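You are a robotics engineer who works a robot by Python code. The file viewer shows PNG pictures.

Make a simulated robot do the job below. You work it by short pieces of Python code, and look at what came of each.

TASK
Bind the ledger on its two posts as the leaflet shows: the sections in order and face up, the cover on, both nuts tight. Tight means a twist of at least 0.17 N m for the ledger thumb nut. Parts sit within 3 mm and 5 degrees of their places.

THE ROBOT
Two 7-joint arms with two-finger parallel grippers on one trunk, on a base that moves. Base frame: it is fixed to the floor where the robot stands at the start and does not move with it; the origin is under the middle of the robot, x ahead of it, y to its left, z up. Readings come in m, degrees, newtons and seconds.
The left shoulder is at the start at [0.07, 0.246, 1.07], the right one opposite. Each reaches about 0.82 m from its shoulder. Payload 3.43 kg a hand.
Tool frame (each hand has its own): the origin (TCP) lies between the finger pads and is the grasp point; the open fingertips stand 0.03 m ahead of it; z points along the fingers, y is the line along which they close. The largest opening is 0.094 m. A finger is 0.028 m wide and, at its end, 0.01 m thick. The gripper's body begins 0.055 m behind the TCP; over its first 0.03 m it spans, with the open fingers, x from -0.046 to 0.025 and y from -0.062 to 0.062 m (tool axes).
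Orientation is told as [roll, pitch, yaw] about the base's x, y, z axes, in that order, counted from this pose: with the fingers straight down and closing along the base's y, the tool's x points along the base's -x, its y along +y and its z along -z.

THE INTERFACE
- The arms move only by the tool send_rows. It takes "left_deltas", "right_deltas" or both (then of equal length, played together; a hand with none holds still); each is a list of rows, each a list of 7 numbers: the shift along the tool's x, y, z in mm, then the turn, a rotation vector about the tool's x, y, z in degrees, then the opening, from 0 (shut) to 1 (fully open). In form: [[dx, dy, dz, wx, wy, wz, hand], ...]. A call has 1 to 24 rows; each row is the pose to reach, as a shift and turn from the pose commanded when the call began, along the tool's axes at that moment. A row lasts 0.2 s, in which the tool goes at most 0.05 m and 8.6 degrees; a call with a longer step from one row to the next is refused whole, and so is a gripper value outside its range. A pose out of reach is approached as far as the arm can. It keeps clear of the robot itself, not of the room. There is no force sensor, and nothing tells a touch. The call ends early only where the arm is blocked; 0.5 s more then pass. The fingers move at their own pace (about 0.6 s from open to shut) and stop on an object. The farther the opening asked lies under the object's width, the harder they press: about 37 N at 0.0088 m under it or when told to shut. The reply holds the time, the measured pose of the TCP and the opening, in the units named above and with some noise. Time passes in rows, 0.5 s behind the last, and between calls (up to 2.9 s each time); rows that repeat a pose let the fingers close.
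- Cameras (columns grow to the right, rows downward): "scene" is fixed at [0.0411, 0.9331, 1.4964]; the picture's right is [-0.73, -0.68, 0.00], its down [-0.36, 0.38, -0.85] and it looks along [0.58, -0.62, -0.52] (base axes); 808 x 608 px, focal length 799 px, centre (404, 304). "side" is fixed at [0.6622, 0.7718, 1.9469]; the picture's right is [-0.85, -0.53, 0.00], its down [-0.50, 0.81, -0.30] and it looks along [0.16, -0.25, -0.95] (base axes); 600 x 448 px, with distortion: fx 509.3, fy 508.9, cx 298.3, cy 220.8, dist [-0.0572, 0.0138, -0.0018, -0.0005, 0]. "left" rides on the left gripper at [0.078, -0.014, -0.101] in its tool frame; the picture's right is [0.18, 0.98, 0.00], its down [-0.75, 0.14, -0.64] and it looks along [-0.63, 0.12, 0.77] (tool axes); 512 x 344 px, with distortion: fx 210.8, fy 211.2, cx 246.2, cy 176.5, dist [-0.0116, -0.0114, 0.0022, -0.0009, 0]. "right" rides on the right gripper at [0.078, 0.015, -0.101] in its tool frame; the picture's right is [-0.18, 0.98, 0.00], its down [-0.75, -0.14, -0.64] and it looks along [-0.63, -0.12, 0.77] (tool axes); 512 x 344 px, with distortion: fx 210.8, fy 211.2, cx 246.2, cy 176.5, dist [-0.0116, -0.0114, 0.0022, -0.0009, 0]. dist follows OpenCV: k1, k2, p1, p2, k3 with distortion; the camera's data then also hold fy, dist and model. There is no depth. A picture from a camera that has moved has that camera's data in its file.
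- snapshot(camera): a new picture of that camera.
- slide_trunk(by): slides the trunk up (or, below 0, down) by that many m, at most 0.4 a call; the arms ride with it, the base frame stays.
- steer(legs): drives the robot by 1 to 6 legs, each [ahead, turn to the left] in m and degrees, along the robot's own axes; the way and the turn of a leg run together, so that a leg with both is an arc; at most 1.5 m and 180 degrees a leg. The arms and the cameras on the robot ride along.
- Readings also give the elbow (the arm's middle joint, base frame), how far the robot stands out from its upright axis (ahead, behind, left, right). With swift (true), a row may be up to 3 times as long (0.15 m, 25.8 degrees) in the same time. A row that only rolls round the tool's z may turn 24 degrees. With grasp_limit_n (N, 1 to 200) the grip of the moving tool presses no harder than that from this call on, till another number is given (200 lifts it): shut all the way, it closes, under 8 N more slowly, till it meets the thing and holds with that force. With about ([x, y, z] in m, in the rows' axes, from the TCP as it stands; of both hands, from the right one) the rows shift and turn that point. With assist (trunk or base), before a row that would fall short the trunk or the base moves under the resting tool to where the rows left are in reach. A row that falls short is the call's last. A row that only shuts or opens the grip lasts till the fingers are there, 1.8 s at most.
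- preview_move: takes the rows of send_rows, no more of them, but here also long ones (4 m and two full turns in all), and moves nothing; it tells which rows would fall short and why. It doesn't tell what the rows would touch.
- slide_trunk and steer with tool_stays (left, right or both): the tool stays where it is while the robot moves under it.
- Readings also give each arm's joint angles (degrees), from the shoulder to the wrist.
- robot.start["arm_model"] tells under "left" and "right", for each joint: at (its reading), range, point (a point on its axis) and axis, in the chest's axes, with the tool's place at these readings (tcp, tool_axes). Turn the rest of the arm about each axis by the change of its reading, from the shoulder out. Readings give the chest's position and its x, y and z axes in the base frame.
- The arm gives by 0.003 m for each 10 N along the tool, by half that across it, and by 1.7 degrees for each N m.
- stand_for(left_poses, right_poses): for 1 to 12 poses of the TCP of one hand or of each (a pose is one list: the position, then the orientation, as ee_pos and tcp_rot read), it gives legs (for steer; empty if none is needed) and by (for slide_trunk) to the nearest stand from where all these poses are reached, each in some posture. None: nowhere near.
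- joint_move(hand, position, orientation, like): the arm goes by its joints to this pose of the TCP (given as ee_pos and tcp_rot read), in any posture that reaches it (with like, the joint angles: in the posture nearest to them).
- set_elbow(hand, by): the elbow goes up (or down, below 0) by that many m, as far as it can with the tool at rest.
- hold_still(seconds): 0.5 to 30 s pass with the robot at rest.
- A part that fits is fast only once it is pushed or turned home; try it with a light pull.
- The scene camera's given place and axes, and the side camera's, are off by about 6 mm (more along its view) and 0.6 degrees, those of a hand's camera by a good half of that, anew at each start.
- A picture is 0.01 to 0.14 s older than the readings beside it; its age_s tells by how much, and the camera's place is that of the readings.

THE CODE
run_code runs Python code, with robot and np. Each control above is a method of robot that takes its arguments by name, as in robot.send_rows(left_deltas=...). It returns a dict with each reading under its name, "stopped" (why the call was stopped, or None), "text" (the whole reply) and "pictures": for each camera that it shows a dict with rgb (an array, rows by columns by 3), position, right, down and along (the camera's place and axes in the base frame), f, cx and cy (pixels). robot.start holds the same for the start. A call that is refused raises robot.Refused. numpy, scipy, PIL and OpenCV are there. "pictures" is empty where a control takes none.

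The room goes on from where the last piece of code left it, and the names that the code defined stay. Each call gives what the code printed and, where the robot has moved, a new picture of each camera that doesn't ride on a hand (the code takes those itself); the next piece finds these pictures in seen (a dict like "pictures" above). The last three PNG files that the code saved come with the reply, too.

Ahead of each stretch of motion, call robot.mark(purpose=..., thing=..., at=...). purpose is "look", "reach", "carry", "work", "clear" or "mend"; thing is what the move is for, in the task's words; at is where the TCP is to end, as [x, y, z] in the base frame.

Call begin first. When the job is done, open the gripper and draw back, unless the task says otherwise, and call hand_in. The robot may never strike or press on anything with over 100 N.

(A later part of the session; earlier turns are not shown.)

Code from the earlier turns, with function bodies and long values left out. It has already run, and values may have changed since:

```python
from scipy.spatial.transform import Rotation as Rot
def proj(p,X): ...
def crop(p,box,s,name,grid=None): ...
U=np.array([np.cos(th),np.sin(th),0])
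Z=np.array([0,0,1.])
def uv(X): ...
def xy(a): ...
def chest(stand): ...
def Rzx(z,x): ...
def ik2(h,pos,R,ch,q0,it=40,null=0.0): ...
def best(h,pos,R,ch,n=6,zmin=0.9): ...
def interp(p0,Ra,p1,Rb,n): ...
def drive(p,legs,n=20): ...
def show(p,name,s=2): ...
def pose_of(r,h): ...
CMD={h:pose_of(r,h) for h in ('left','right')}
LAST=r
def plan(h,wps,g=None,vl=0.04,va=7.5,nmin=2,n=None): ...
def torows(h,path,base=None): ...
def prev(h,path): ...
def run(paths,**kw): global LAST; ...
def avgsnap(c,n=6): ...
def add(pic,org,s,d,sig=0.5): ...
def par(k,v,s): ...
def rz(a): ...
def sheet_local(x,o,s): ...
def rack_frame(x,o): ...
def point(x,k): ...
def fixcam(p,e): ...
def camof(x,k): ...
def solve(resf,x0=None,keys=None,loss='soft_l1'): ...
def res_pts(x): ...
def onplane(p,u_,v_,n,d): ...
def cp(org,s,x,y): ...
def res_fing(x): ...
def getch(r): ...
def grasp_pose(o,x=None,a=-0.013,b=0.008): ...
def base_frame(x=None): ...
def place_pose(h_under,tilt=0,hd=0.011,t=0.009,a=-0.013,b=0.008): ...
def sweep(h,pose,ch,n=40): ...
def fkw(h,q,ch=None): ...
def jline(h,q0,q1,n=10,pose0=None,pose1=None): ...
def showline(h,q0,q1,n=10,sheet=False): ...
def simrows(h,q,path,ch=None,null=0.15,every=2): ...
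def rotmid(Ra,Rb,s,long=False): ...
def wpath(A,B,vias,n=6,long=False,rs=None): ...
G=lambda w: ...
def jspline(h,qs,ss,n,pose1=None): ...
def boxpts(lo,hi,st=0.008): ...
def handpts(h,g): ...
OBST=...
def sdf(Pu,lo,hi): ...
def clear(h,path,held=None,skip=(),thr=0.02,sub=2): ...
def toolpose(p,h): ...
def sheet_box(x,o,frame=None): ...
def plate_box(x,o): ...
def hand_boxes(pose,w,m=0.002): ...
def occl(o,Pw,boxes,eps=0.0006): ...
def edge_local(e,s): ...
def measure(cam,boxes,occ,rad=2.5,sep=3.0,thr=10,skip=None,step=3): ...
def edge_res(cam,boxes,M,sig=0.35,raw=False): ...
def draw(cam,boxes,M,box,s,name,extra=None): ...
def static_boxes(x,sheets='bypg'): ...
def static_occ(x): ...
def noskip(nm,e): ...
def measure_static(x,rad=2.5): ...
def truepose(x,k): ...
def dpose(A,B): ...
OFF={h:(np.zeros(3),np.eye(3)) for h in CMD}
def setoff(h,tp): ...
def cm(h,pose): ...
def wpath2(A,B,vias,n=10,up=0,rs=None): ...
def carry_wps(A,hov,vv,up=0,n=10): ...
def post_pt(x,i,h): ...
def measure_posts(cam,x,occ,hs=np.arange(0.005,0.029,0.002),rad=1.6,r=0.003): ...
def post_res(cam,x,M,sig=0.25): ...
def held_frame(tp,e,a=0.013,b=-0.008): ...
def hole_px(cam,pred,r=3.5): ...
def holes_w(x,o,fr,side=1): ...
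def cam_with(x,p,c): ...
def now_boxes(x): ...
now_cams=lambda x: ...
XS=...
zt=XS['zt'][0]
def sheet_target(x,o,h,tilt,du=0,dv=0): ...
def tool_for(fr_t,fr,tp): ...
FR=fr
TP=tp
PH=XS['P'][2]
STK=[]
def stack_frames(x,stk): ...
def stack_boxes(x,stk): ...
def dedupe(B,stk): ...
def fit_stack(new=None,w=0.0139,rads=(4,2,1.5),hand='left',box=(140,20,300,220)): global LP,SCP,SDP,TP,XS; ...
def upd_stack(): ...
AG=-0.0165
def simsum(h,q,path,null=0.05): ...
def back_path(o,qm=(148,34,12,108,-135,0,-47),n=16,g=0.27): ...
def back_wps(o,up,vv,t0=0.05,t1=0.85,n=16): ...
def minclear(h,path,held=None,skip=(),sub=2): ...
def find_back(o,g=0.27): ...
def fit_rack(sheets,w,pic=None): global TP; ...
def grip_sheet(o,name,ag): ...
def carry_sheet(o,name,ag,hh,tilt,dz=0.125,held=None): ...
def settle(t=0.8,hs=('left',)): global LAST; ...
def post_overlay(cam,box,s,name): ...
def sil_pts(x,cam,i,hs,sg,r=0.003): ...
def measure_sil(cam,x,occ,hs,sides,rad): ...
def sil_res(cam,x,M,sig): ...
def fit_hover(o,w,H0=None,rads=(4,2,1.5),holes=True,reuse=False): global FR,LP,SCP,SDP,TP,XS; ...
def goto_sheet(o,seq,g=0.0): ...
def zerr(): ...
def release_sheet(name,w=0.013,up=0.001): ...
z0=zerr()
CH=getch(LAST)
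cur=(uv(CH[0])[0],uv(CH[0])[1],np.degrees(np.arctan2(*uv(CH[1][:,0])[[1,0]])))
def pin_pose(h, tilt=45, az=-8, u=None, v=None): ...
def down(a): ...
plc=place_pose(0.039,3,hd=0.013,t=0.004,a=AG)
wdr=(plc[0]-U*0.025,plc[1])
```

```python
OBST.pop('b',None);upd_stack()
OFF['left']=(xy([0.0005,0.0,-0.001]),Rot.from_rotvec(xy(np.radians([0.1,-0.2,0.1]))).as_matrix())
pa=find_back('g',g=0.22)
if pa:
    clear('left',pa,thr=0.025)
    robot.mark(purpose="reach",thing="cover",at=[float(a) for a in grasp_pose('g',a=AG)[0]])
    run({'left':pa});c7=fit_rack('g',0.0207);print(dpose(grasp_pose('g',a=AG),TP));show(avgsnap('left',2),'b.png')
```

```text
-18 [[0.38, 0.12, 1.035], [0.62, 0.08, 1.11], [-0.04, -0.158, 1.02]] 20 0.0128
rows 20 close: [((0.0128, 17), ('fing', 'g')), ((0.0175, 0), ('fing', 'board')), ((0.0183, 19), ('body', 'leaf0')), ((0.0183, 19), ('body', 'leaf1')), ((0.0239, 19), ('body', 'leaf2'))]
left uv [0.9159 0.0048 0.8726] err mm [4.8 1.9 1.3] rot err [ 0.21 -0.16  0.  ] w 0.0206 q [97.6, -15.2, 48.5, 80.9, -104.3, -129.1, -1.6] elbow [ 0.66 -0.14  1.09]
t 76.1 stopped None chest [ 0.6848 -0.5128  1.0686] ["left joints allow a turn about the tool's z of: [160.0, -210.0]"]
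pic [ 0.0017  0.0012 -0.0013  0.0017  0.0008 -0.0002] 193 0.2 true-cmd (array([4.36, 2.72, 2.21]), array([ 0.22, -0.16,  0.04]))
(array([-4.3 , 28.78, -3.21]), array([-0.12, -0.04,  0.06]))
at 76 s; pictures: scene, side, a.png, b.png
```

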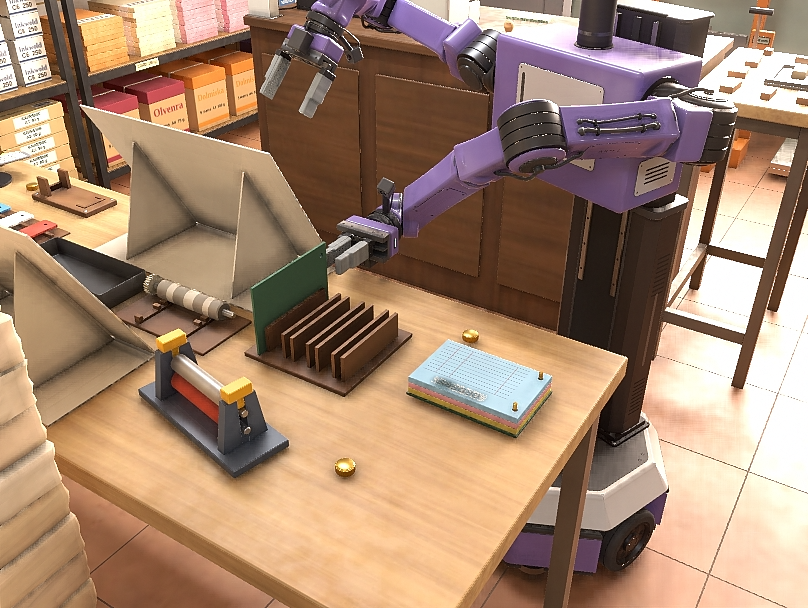

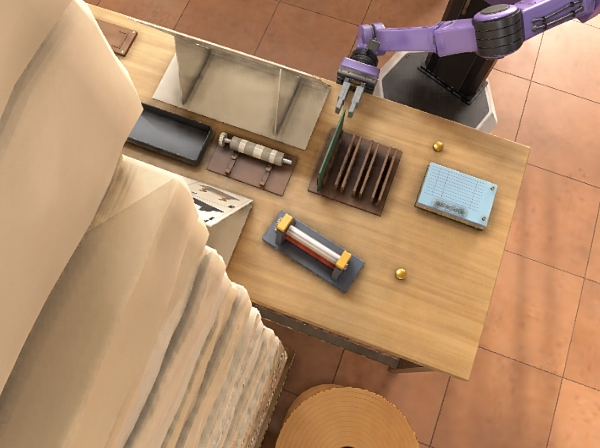

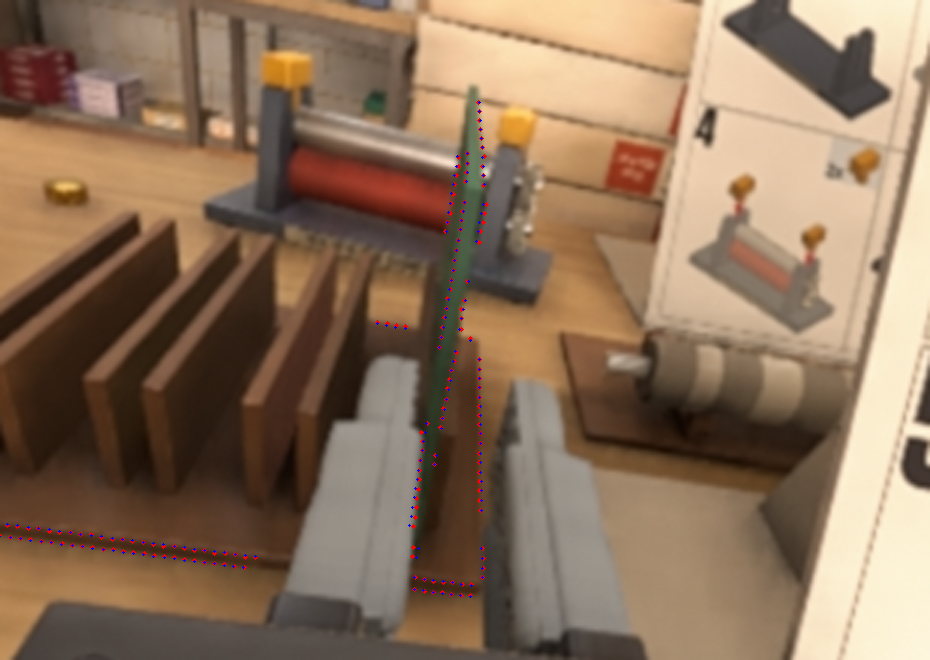

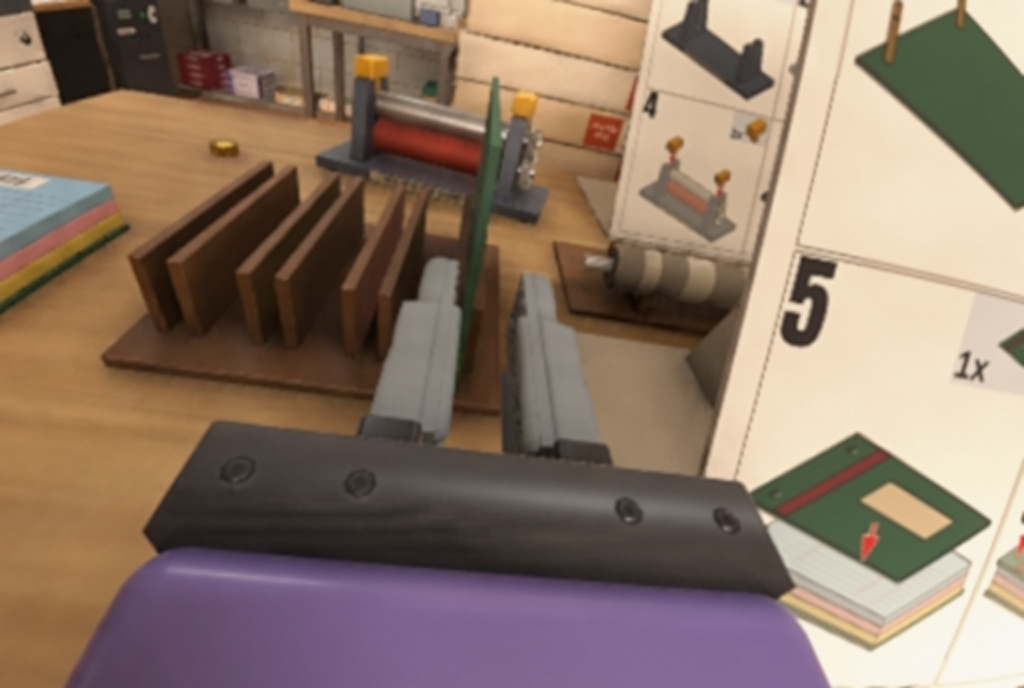

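```python
setoff('left',TP);gp=grasp_pose('g',a=AG);g_=cm('left',(gp[0]+U*0.0005,gp[1]))
run({'left':plan('left',[(g_[0]-g_[1][:,2]*0.016,g_[1]),g_],n=4)})
c7=fit_rack('g',0.0207);print(dpose(gp,TP))
```

```text
left uv [0.9082 0.033  0.8706] err mm [0.8 1.4 2.5] rot err [ 0.26 -0.09 -0.06] w 0.0206 q [97.7, -13.4, 46.7, 79.3, -108.8, -123.1, -5.1] elbow [ 0.65 -0.13  1.08]
t 77.2 stopped None chest [ 0.6855 -0.5122  1.0668] ["left joints allow a turn about the tool's z of: [150.0, -210.0]"]
pic [ 0.0021  0.0008 -0.0008  0.0012  0.0015 -0.0006] 113 0.14 true-cmd (array([ 0.74,  1.22, -0.04]), array([ 0.22, -0.04, -0.04]))
(array([3.12, 1.5 , 2.24]), array([ 0.  , -0.13,  0.08]))
at 77 s; pictures: scene, side, a.png
```

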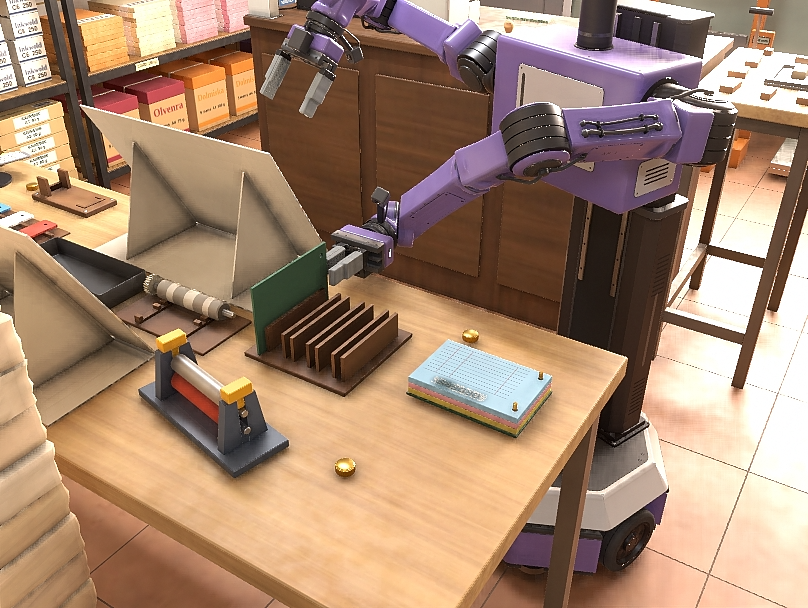

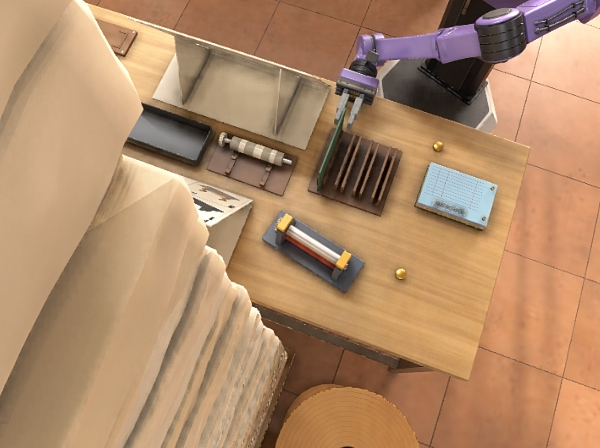

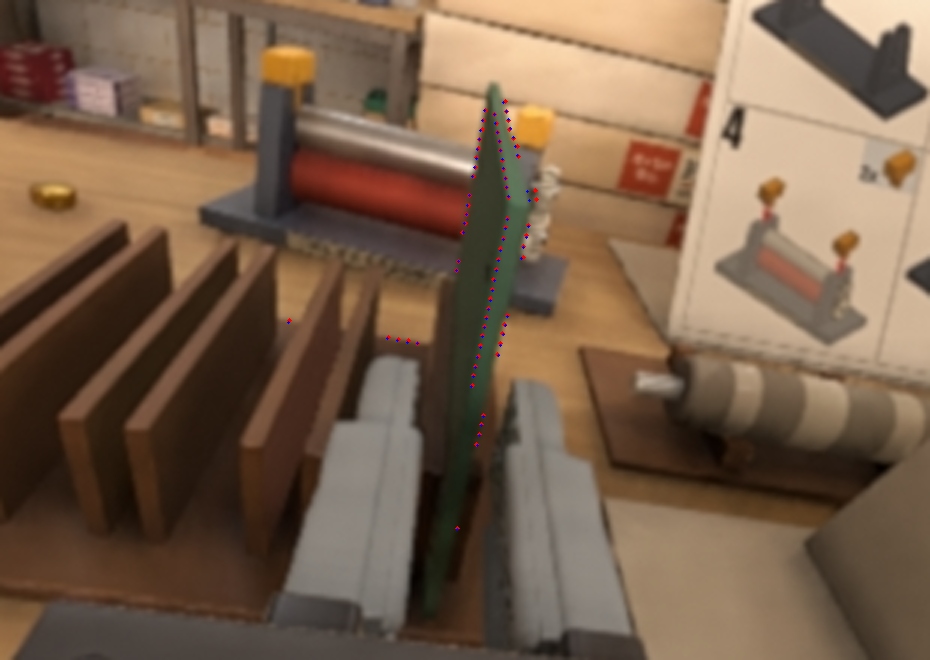

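```python
setoff('left',TP);g_=cm('left',(gp[0]-U*0.0005,gp[1]))
run({'left':[(*g_,0.18),(*g_,0.14),(*g_,0.0)]})
w=LAST['left_gripper_width']
L8=avgsnap('left',2);crop(L8,(170,10,330,200),5,'c.png')
if 0.002<w<0.005:
    if carry_sheet('g','cover',AG,PH+0.011,3,dz=0.11):
        settle(0.6)
        C_=fit_hover('g',w,[0.003,0,0.0005,0.004,0.012,0.0],holes=False)
```

```text
left uv [0.911  0.0339 0.8718] err mm [1.  0.8 1.5] rot err [-0.17 -0.09  0.07] w 0.0034 q [98.0, -13.7, 47.1, 78.7, -108.7, -122.2, -6.0] elbow [ 0.66 -0.13  1.08]
t 78.3 stopped None chest [ 0.6854 -0.5123  1.0668] ["left joints allow a turn about the tool's z of: [150.0, -210.0]"]
rows 20 close: [((0.0129, 19), ('held', 'post0')), ((0.0129, 19), ('held', 'post1')), ((0.0161, 0), ('held', 'table')), ((0.0164, 19), ('fing', 'board')), ((0.0168, 19), ('fing', 'post1')), ((0.017, 19), ('held', 'board')), ((0.0189, 0), ('body', 'leaf1')), ((0.019, 0), ('body', 'leaf2')), ((0.0193, 0), ('body', 'leaf3')), ((0.0201, 0), ('body', 'leaf0')), ((0.0218, 19), ('body', 'table'))]
every row is in reach
left uv [0.4935 0.1209 0.8576] err mm [-0.5  1.8  0.6] rot err [ 0.1 -0.1  0.2] w 0.0034 q [109.9, 45.6, -2.2, 67.6, -155.9, 114.1, -89.9] elbow [ 0.35 -0.11  1.11]
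t 83.0 stopped None chest [ 0.6852 -0.513   1.0714] ["left joints allow a turn about the tool's z of: [90.0, -300.0]"]
left uv [0.4935 0.1212 0.8573] err mm [-0.5  2.1  0.3] rot err [0.  0.1 0.1] w 0.0034 q [109.9, 45.6, -2.2, 67.6, -156.0, 114.0, -89.9] elbow [ 0.35 -0.11  1.11]
t 83.6 stopped None chest [ 0.6853 -0.5128  1.0714] []
H [ 0.0038 -0.0004 -0.      0.007   0.0085  0.0105] pic [ 0.0004  0.0004  0.0009  0.0006 -0.0021 -0.0015] board moved [-0.0002  0.0001  0.0014] {'y': array([-0.0006, -0.0008,  0.0018]), 'p': array([-0.0005, -0.0001, -0.0011]), 'b': array([-0.    , -0.0001,  0.0011])}
med res {'sc': (152, 0.18), 'sd': (30, 0.39), 'L': (228, 0.19)} holes {} sil []
hole(under)-posttop mm [[-1.11, -0.13, 9.99], [-1.77, -0.13, 10.45]] roll,pitch,yaw [0.31 3.26 0.48] true-cmd (array([-0.8 ,  1.24, -2.76]), array([-0.11, -0.12,  0.18]))
body corner uv [0.434 0.12  0.81 ] finger tip low [0.5206 0.1203 0.8407]
at 84 s; pictures: scene, side, c.png, a.png, b.png
```

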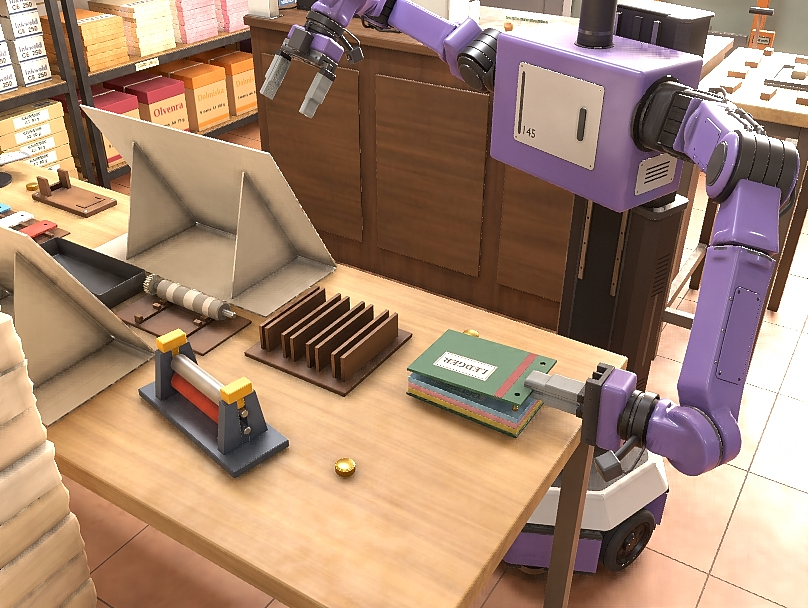

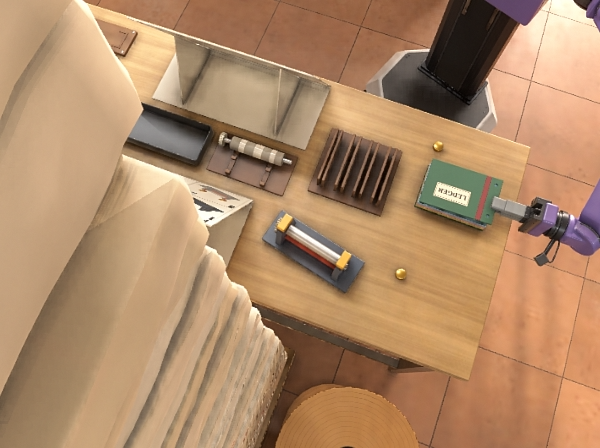

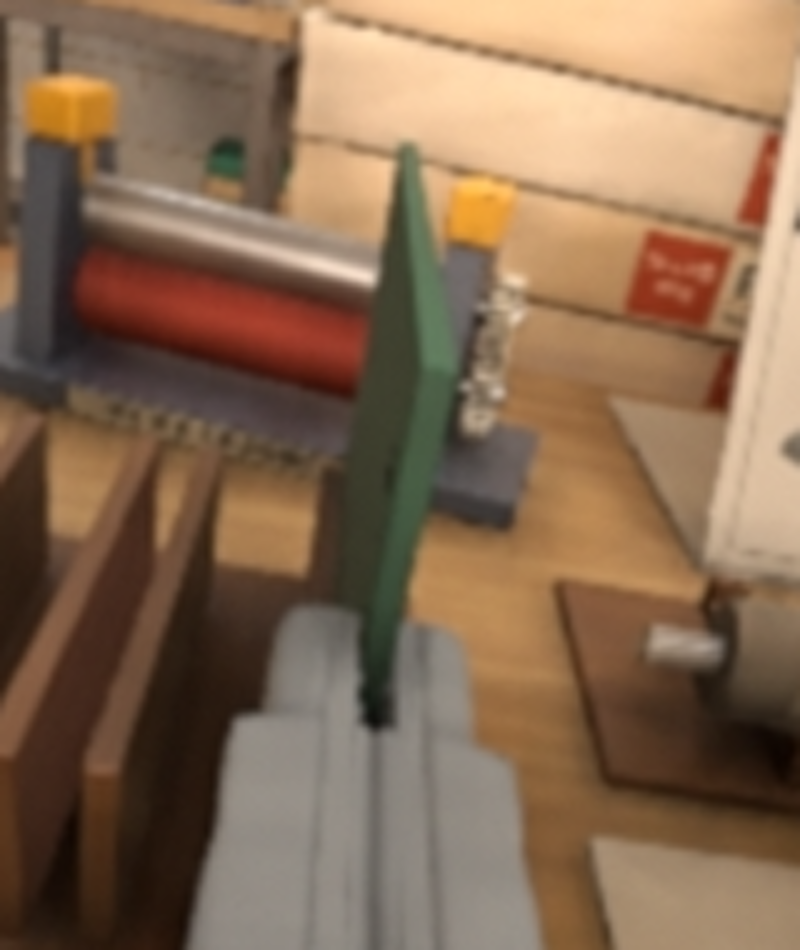

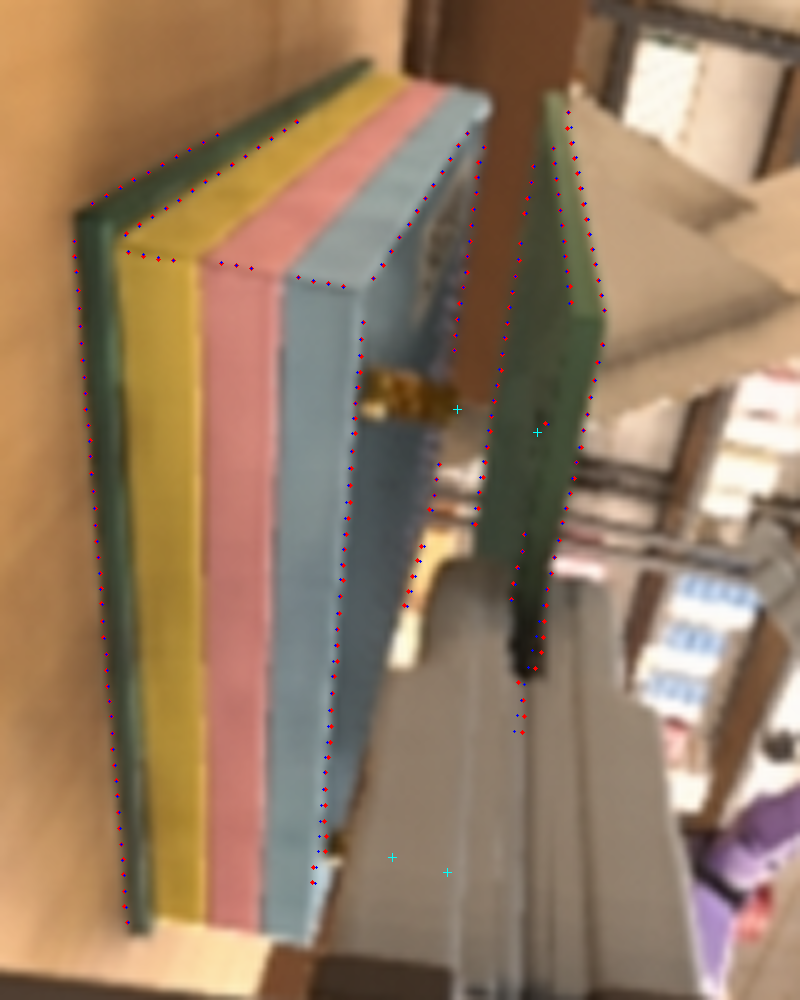

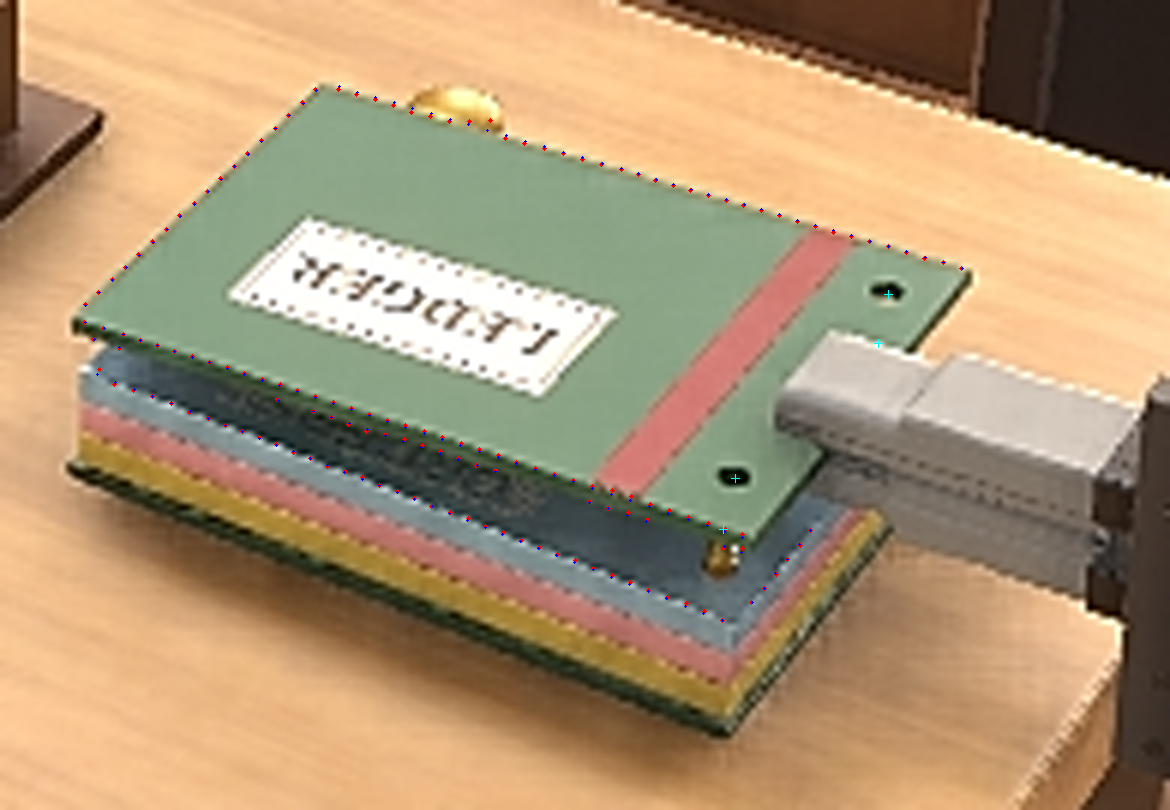

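```python
def fit_cover(w,rads=(3,1.5),holes=True,dims=False,hands=(),board=0.0003):
    global XS,FR,TP,LP,SCP,SDP
    x=dict(XS);o='g'
    LP=avgsnap('left',5);SCP=avgsnap('scene',4);SDP=avgsnap('side',4)
    par('pic_h',np.zeros(6),[.0012]*3+[.0015]*3);x['pic_h']=np.zeros(6)
    par('dB',np.zeros(3),[board,board,board*7]);x['dB']=np.zeros(3);B0=x['B'].copy()
    par('dimG',x['dimG'],[.001,.001,.0003,.001])
    for s_ in STK: par('s_'+s_,x['s_'+s_],[.0003,.0003,.004])
    def st(x):
        x=dict(x);b=B0.copy();b[:3]+=x['dB'];x['B']=b
        tp=toolpose(fixcam(LP,x['pic_h']),'left');fr=held_frame(tp,x['H'])
        B=stack_boxes(x,STK);B['H']=sheet_box(x,o,fr)
        return x,tp,fr,B,{'sc':cam_with(x,SCP,'scene'),'sd':cam_with(x,SDP,'side'),'L':fixcam(LP,x['cam_left']+x['pic_h'])}
    for it,rad in enumerate(rads):
        xx,tp,fr,B,C_=st(x);hb=hand_boxes(tp,min(w,0.0034)-0.004 if w<0.005 else w,0.002)+list(hands);so=static_occ(xx)
        MN={k:measure(c,B,so+hb,rad=rad if k=='L' else min(rad,2.0),sep=3.0 if k=='L' else 2.6) for k,c in C_.items()}
        HO={k:np.array([hole_px(C_[k],q,3.5) for q in proj(C_[k],holes_w(xx,o,fr))]) for k in ('sc',)} if holes else {}
        def res(x):
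            xx,tp,fr,B,C_=st(x);s=0.35 if it else 1.0
            return np.concatenate([edge_res(C_[k],B,MN[k],s) for k in MN]+[((proj(C_[k],holes_w(xx,o,fr))-HO[k])/(0.12 if it else 0.5)).ravel() for k in HO])
        x,SD=solve(res,x,keys=['H','pic_h','dB']+['s_'+s_ for s_ in STK]+(['dimG'] if dims else []),loss='linear')
    xx,tp,fr,B,C_=st(x);XS=xx;FR=fr;TP=tp
    tops=np.array([point(xx,'P:%dt'%i) for i in (0,1)]);hb_=holes_w(xx,o,fr,-1)
    print('H',x['H'],'pic',x['pic_h'],'board moved',x['dB'],'dimG',x['dimG'])
    print('med res',{k:(len(d:=edge_res(C_[k],B,MN[k],raw=True)),round(float(np.median(np.abs(d))),2) if len(d) else 0) for k in MN},'holes',{k:(proj(C_[k],holes_w(xx,o,fr))-HO[k]).round(2).tolist() for k in HO})
    Rl=base_frame(xx)[1].T@fr[1];top=base_frame(xx)[0][2]+3*xx['ts'][0]
    print('hole(under)-posttop mm',(uv(hb_-tops)*1000).round(2).tolist(),'roll,pitch,yaw',np.degrees(Rot.from_matrix(Rl).as_rotvec()).round(2),'true-cmd',dpose(tp,CMD['left']))
    print('finger over blue mm',((tp[0]+tp[1]@[0,-w/2-.0103,.027])[2]-top)*1000,'far edge over blue',((fr[0]+fr[1]@[0.1675,0,-0.002])[2]-top)*1000)
    draw(C_['L'],B,MN['L'],(160,20,300,200),6,'a.png',np.vstack([tops,hb_]));draw(C_['sc'],B,MN['sc'],(395,315,590,450),6,'b.png',np.vstack([holes_w(xx,o,fr),tops]))
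    return C_
C_=fit_cover(0.0034,dims=True,rads=(2,1.5,1.5))
CMD['right']=(CMD['right'][0],CMD['right'][1])
print(dpose(pose_of(LAST,'right'),CMD['right']))
OBST.pop('g',None);OBST['board']=([0.51,0.054,zt],[0.683,0.171,zt+0.036])
for az,tilt in [(-45,45),(-50,40),(-35,50)]:
    pin=pin_pose(0.034,tilt,az,u=0.138,v=0.0);hv=(pin[0]+Z*0.035,pin[1])
    mid=(xy([0.86,-0.08,1.03]),rotmid(CMD['right'][1],pin[1],0.6))
    pa=plan('right',[mid,hv],g=0.35,vl=0.046,va=8);print(az,tilt,uv(pin[0]),uv(pin[0]-pin[1][:,2]*0.19));clear('right',pa,thr=0.03);t=prev('right',pa+[(*pin,0.35)])
```

```text
H [ 0.0044 -0.0003  0.0004  0.0019  0.0106  0.0117] pic [ 0.0006  0.0009  0.0005  0.0003 -0.0017 -0.0003] board moved [-0.0001 -0.0002  0.0003] dimG [0.1699 0.1149 0.004  0.0131]
med res {'sc': (93, 0.18), 'sd': (30, 0.23), 'L': (220, 0.18)} holes {'sc': [[-0.05, 0.15], [-0.0, 0.06]]}
hole(under)-posttop mm [[-0.71, 0.11, 10.77], [-1.47, 0.1, 10.77]] roll,pitch,yaw [-0.01  3.45  0.55] true-cmd (array([-1.41,  1.21, -2.57]), array([-0.14, -0.06,  0.18]))
finger over blue mm 12.066092066901678 far edge over blue 12.868608556635298
(array([-2.4 ,  2.89, -0.38]), array([-0.26,  0.08,  0.07]))
-45 45 [0.6694 0.1056 0.865 ] [0.7649 0.0111 0.9994]
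rows 19 close: []
every row is in reach
-50 40 [0.6671 0.107  0.8658] [0.7461 0.0138 1.0114]
rows 20 close: []
every row is in reach
-35 50 [0.6726 0.1055 0.864 ] [0.7923 0.0227 0.9862]
rows 19 close: []
every row is in reach
at 84 s; pictures: scene, side, a.png, b.png
```

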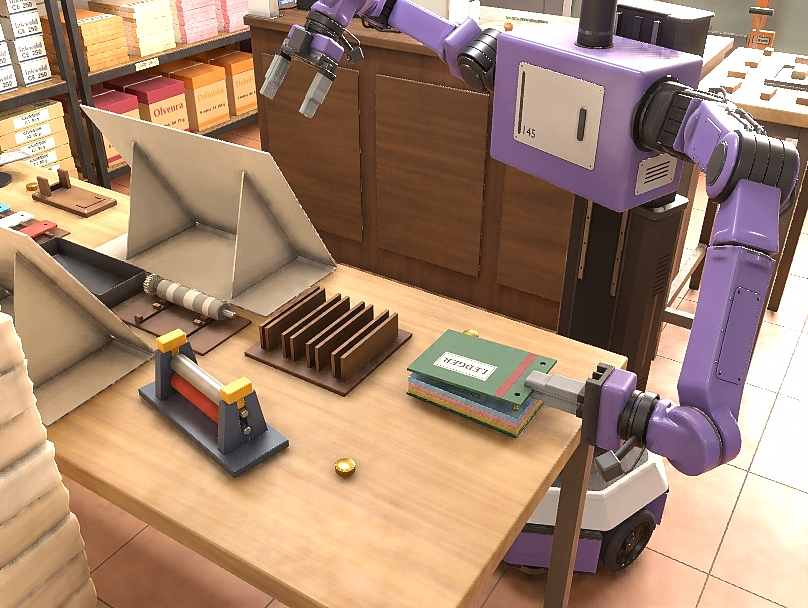

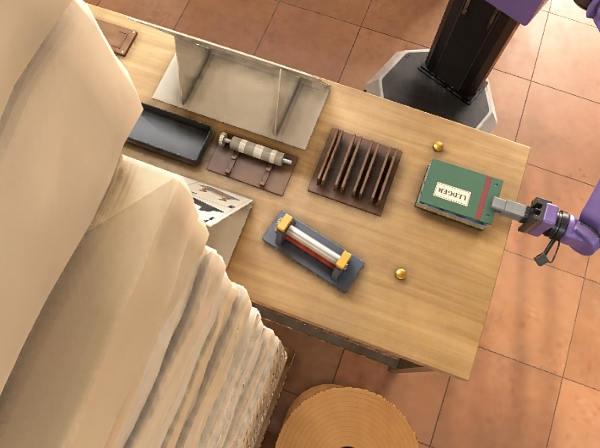

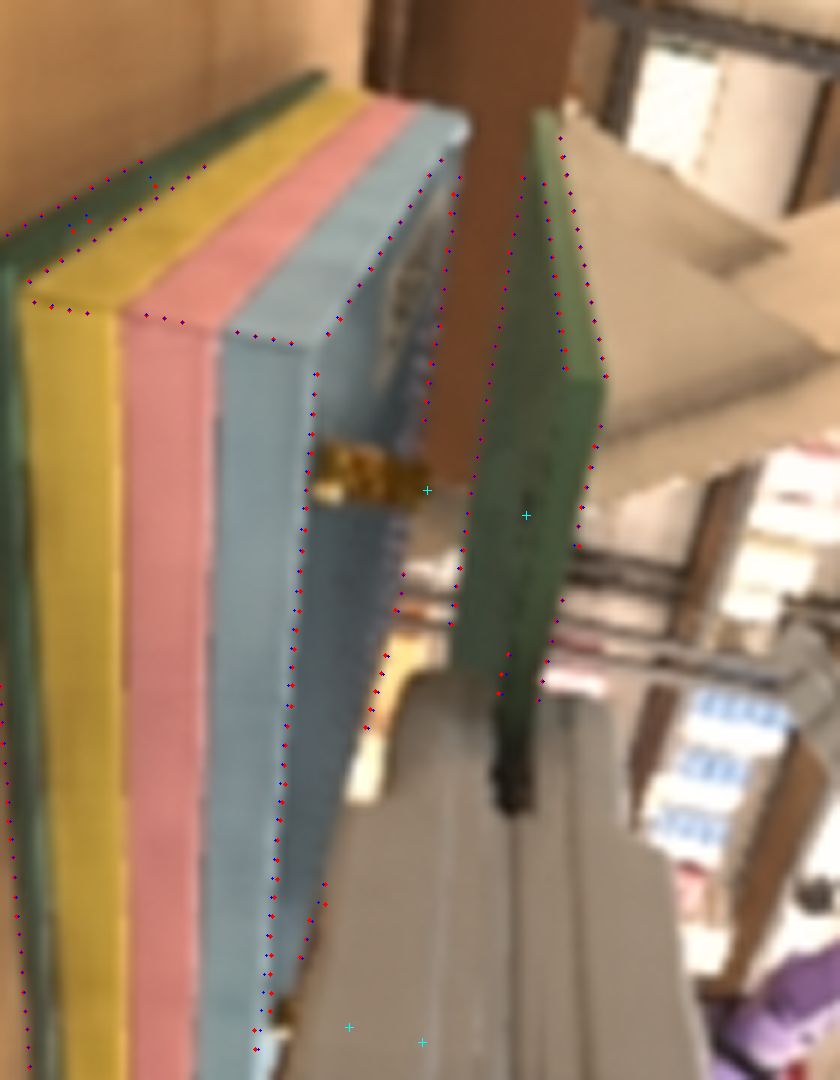

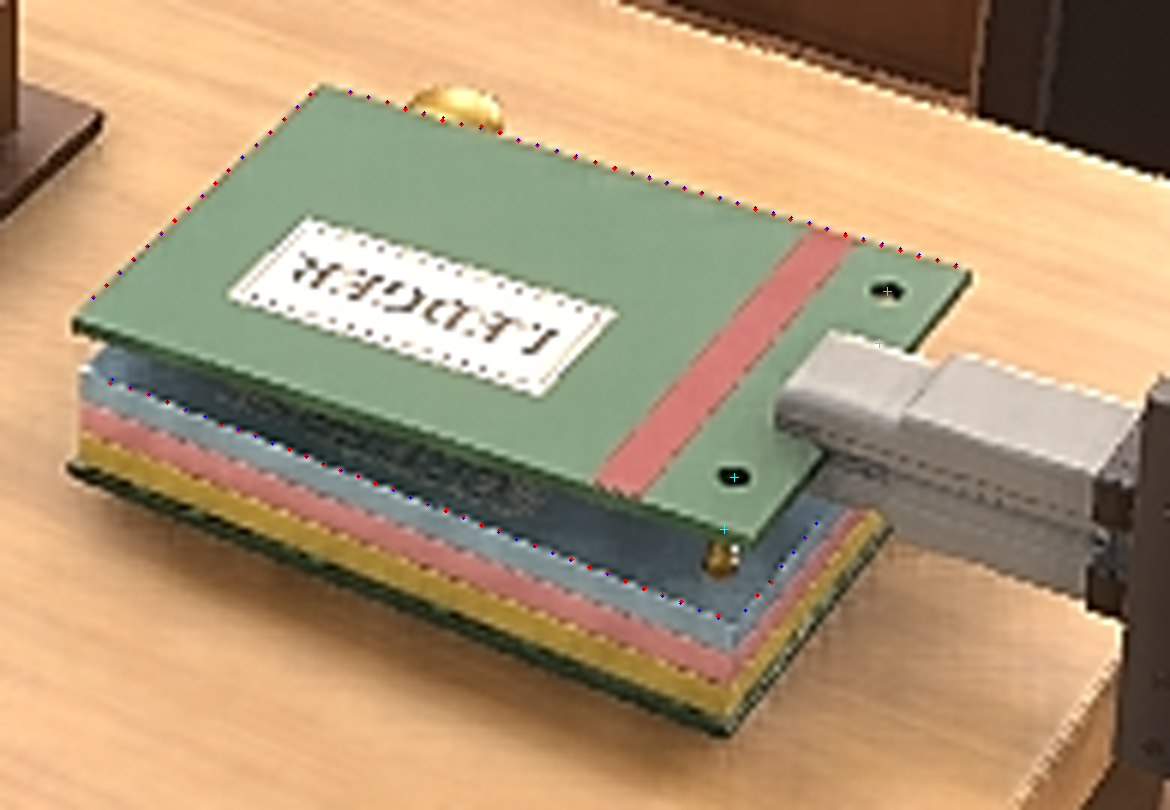

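```python
setoff('left',TP);OFF['right']=(xy([-0.0015,0.001,-0.001]),np.eye(3))
pin=cm('right',pin_pose(0.032,45,-45,u=0.136,v=0.0));hv=(pin[0]+Z*0.020,pin[1])
mid=(xy([0.86,-0.08,1.03]),rotmid(CMD['right'][1],pin[1],0.6));mid2=(pin[0]+xy([0.03,-0.03,0.07]),rotmid(CMD['right'][1],pin[1],0.95))
pr=plan('right',[mid,mid2,hv],g=0.25,vl=0.046,va=8);clear('right',pr,thr=0.03)
tg=cm('left',tool_for(sheet_target(XS,'g',PH+0.0035,3.6,dv=0.0005),FR,TP))
pl_=[(*CMD['left'],0.0)]*(len(pr)-5)+[(p,R,0.0) for p,R in interp(*CMD['left'],*tg,4)]
t=robot.preview_move(left_deltas=torows('left',pl_+pl_[-1:]),right_deltas=torows('right',pr));print(t['text'])
if 'every row' in t['text']:
    robot.mark(purpose="reach",thing="cover (to steady it)",at=[float(a) for a in pin[0]])
    run({'left':pl_,'right':pr});settle(0.6,('left','right'))
    RP=avgsnap('right',4);show(RP,'c.png',2.5)
    C_=fit_cover(0.0034,hands=hand_boxes(toolpose(RP,'right'),0.0235,0.004))
```

```text
rows 20 close: [((0.0184, 19), ('fing', 'board'))]
every row is in reach
left uv [0.4965 0.1213 0.8493] err mm [ 1.4  1.6 -0.5] rot err [-0.1  -0.05  0.35] w 0.0034 q [107.9, 45.0, -1.1, 66.1, -156.0, 114.5, -90.2] elbow [ 0.35 -0.1   1.1 ]
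right uv [0.6691 0.1026 0.8847] err mm [ 0.2 -2.   0.7] rot err [-0.35  0.35 -0.1 ] w 0.0242 q [90.1, -5.5, 80.1, 60.8, 83.3, 42.3, -9.3] elbow [ 0.98 -0.24  1.07]
t 88.2 stopped None chest [ 0.6854 -0.5127  1.0715] ["left joints allow a turn about the tool's z of: [90.0, -300.0]", "right joints allow a turn about the tool's z of: [210.0, -160.0]"]
left uv [0.4963 0.1215 0.8493] err mm [ 1.3  1.7 -0.5] rot err [-0.1  -0.05  0.35] w 0.0034 q [107.9, 45.0, -1.1, 66.1, -156.0, 114.5, -90.1] elbow [ 0.35 -0.1   1.1 ]
right uv [0.6689 0.1027 0.8844] err mm [-0.  -1.9  0.4] rot err [-0.06  0.34 -0.12] w 0.0242 q [90.1, -5.5, 80.0, 60.9, 83.2, 42.1, -9.2] elbow [ 0.98 -0.24  1.07]
t 88.8 stopped None chest [ 0.6852 -0.5126  1.0715] []
H [ 0.0041 -0.0002  0.0004  0.0025  0.0098  0.0112] pic [-0.0009  0.     -0.0007 -0.0002 -0.0013 -0.0003] board moved [-0.     -0.0001 -0.0009] dimG [0.1699 0.1149 0.004  0.0131]
med res {'sc': (72, 0.15), 'sd': (22, 0.24), 'L': (200, 0.22)} holes {'sc': [[-0.06, 0.12], [0.0, 0.03]]}
hole(under)-posttop mm [[1.92, 1.16, 3.51], [1.76, 1.16, 3.53]] roll,pitch,yaw [0.01 3.54 0.12] true-cmd (array([ 0.86,  1.67, -2.64]), array([-0.17, -0.08,  0.28]))
finger over blue mm 4.743518308054417 far edge over blue 5.368267454356479
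at 89 s; pictures: scene, side, c.png, a.png, b.png
```

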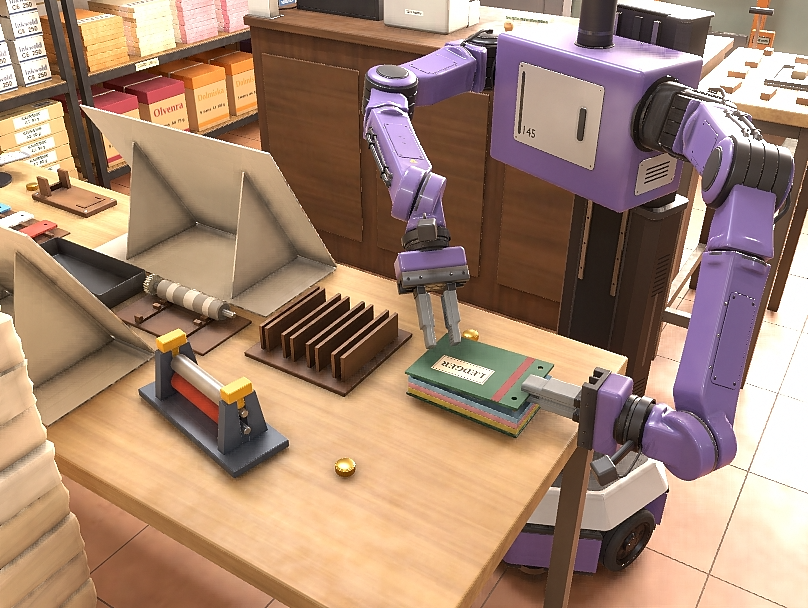

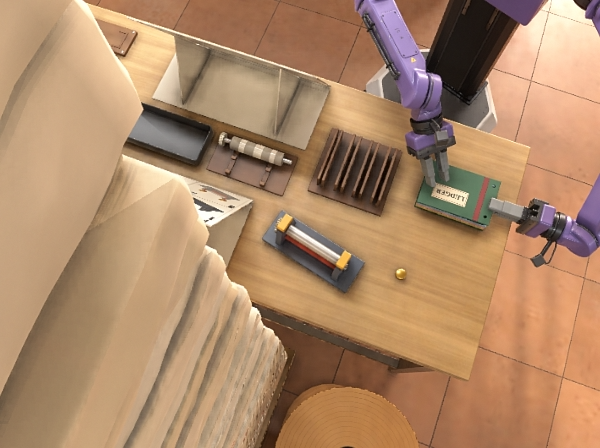

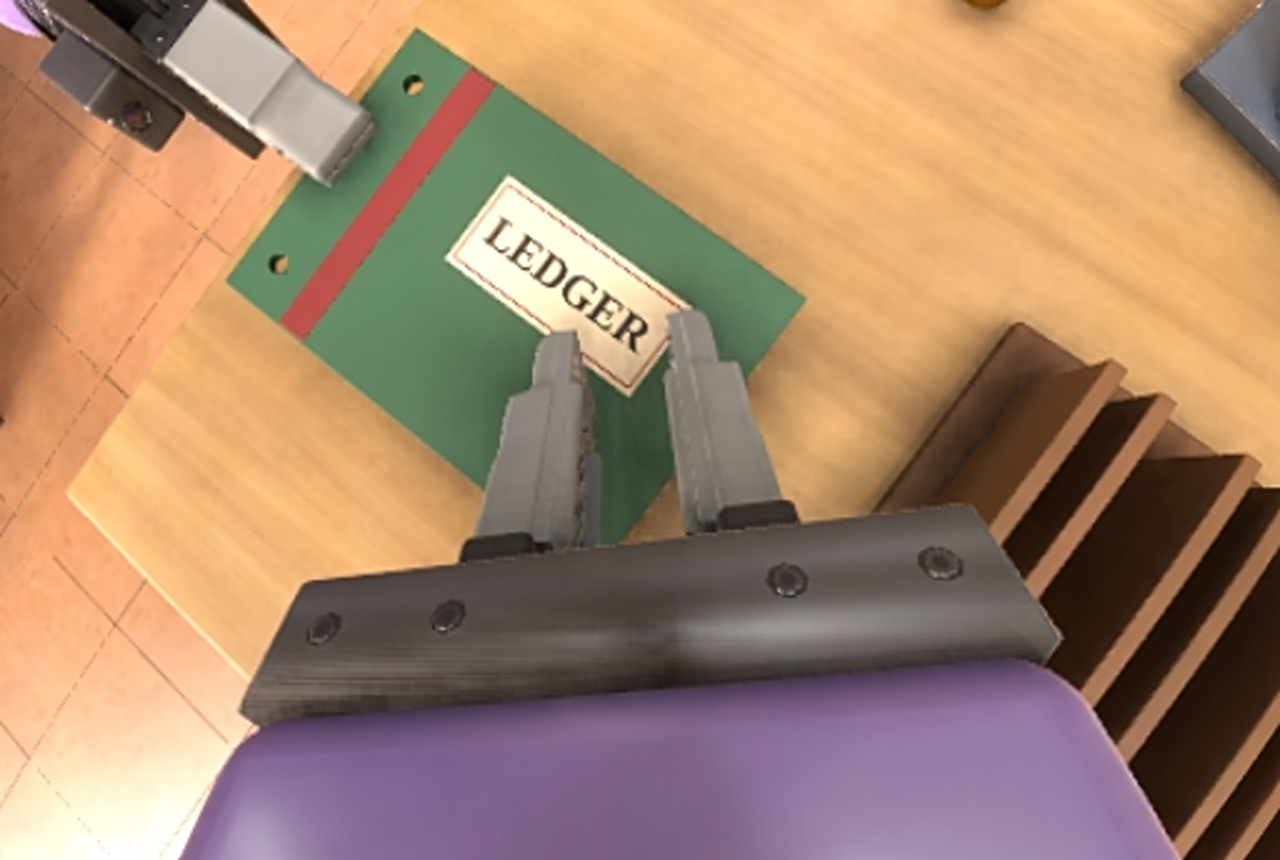

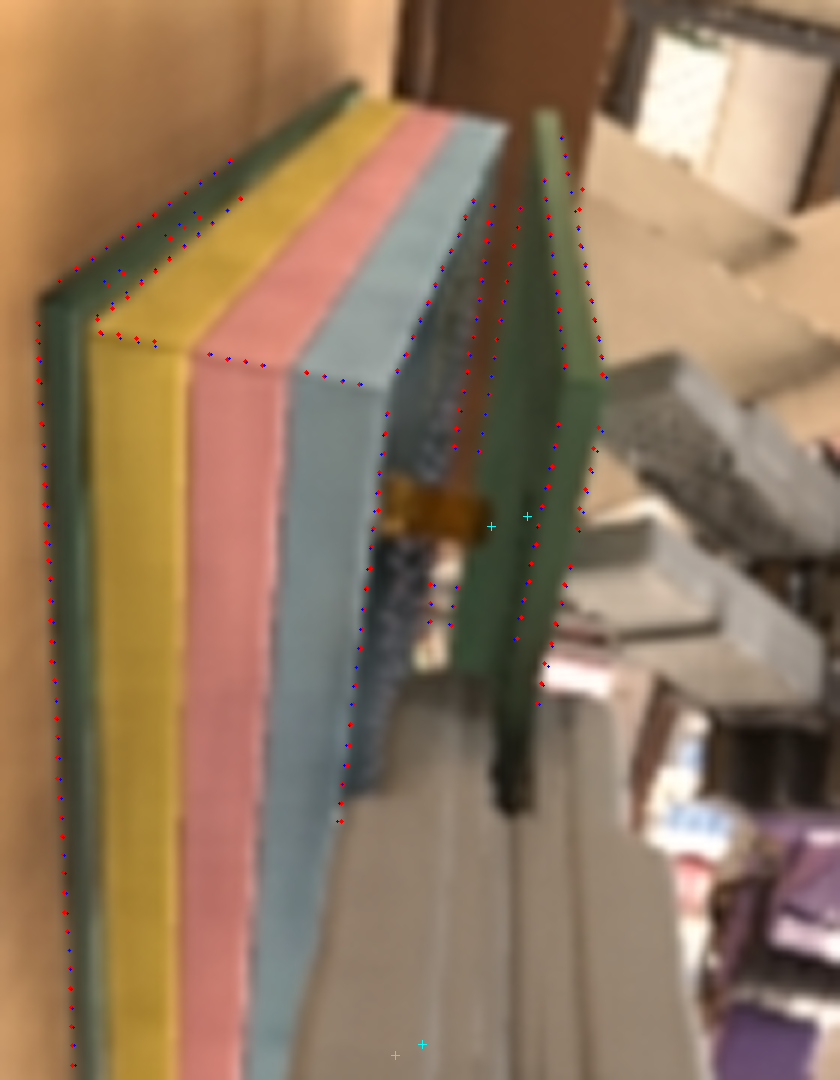

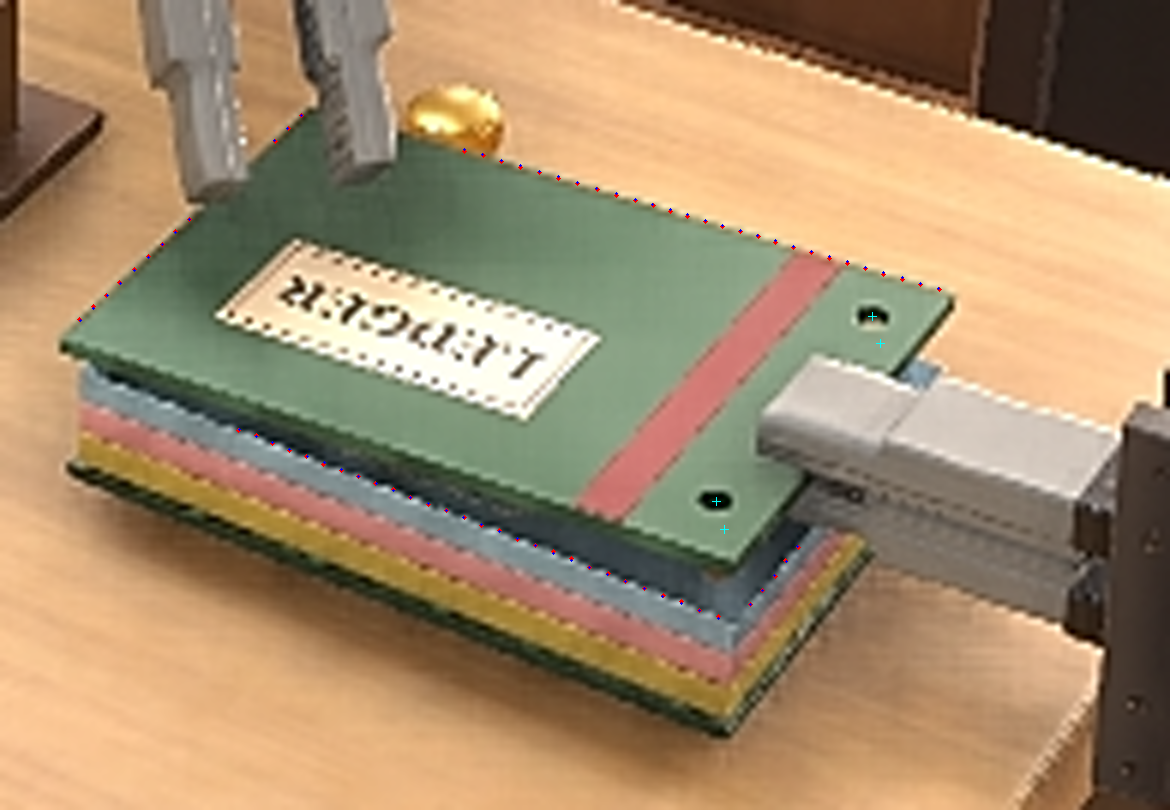

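```python
robot.mark(purpose="carry",thing="cover",at=[float(a) for a in CMD['left'][0]-Z*0.005])
goto_sheet('g',[(PH+0.002,3.6,0,0.0004),(PH+0.001,3.6,0,0.0004)])
RH=hand_boxes(toolpose(RP,'right'),0.0235,0.004)
C_=fit_cover(0.0034,hands=RH)
RP2=avgsnap('right',3);crop(RP2,(80,0,220,140),7,'c.png');
```

```text
left uv [0.4944 0.1198 0.8459] err mm [ 1.3  0.8 -1.4] rot err [-0.09 -0.12  0.46] w 0.0034 q [107.3, 45.2, -0.9, 65.7, -156.3, 114.8, -90.5] elbow [ 0.35 -0.1   1.1 ]
t 89.5 stopped None chest [ 0.685  -0.5126  1.0714] ["left joints allow a turn about the tool's z of: [90.0, -300.0]"]
H [ 0.0043 -0.0001  0.0004  0.0019  0.0092  0.0109] pic [-0.0004 -0.001   0.0012 -0.0005 -0.0006  0.0006] board moved [-0.0001 -0.     -0.0005] dimG [0.1699 0.1149 0.004  0.0131]
med res {'sc': (63, 0.15), 'sd': (22, 0.3), 'L': (154, 0.23)} holes {'sc': [[-0.07, 0.12], [0.02, 0.03]]}
hole(under)-posttop mm [[-0.06, 0.31, 0.93], [-0.14, 0.31, 0.96]] roll,pitch,yaw [0.02 3.56 0.05] true-cmd (array([ 0.55,  1.42, -2.68]), array([-0.11, -0.09,  0.32]))
finger over blue mm 2.189212082410852 far edge over blue 2.739516012687848
at 89 s; pictures: scene, side, a.png, b.png, c.png
```

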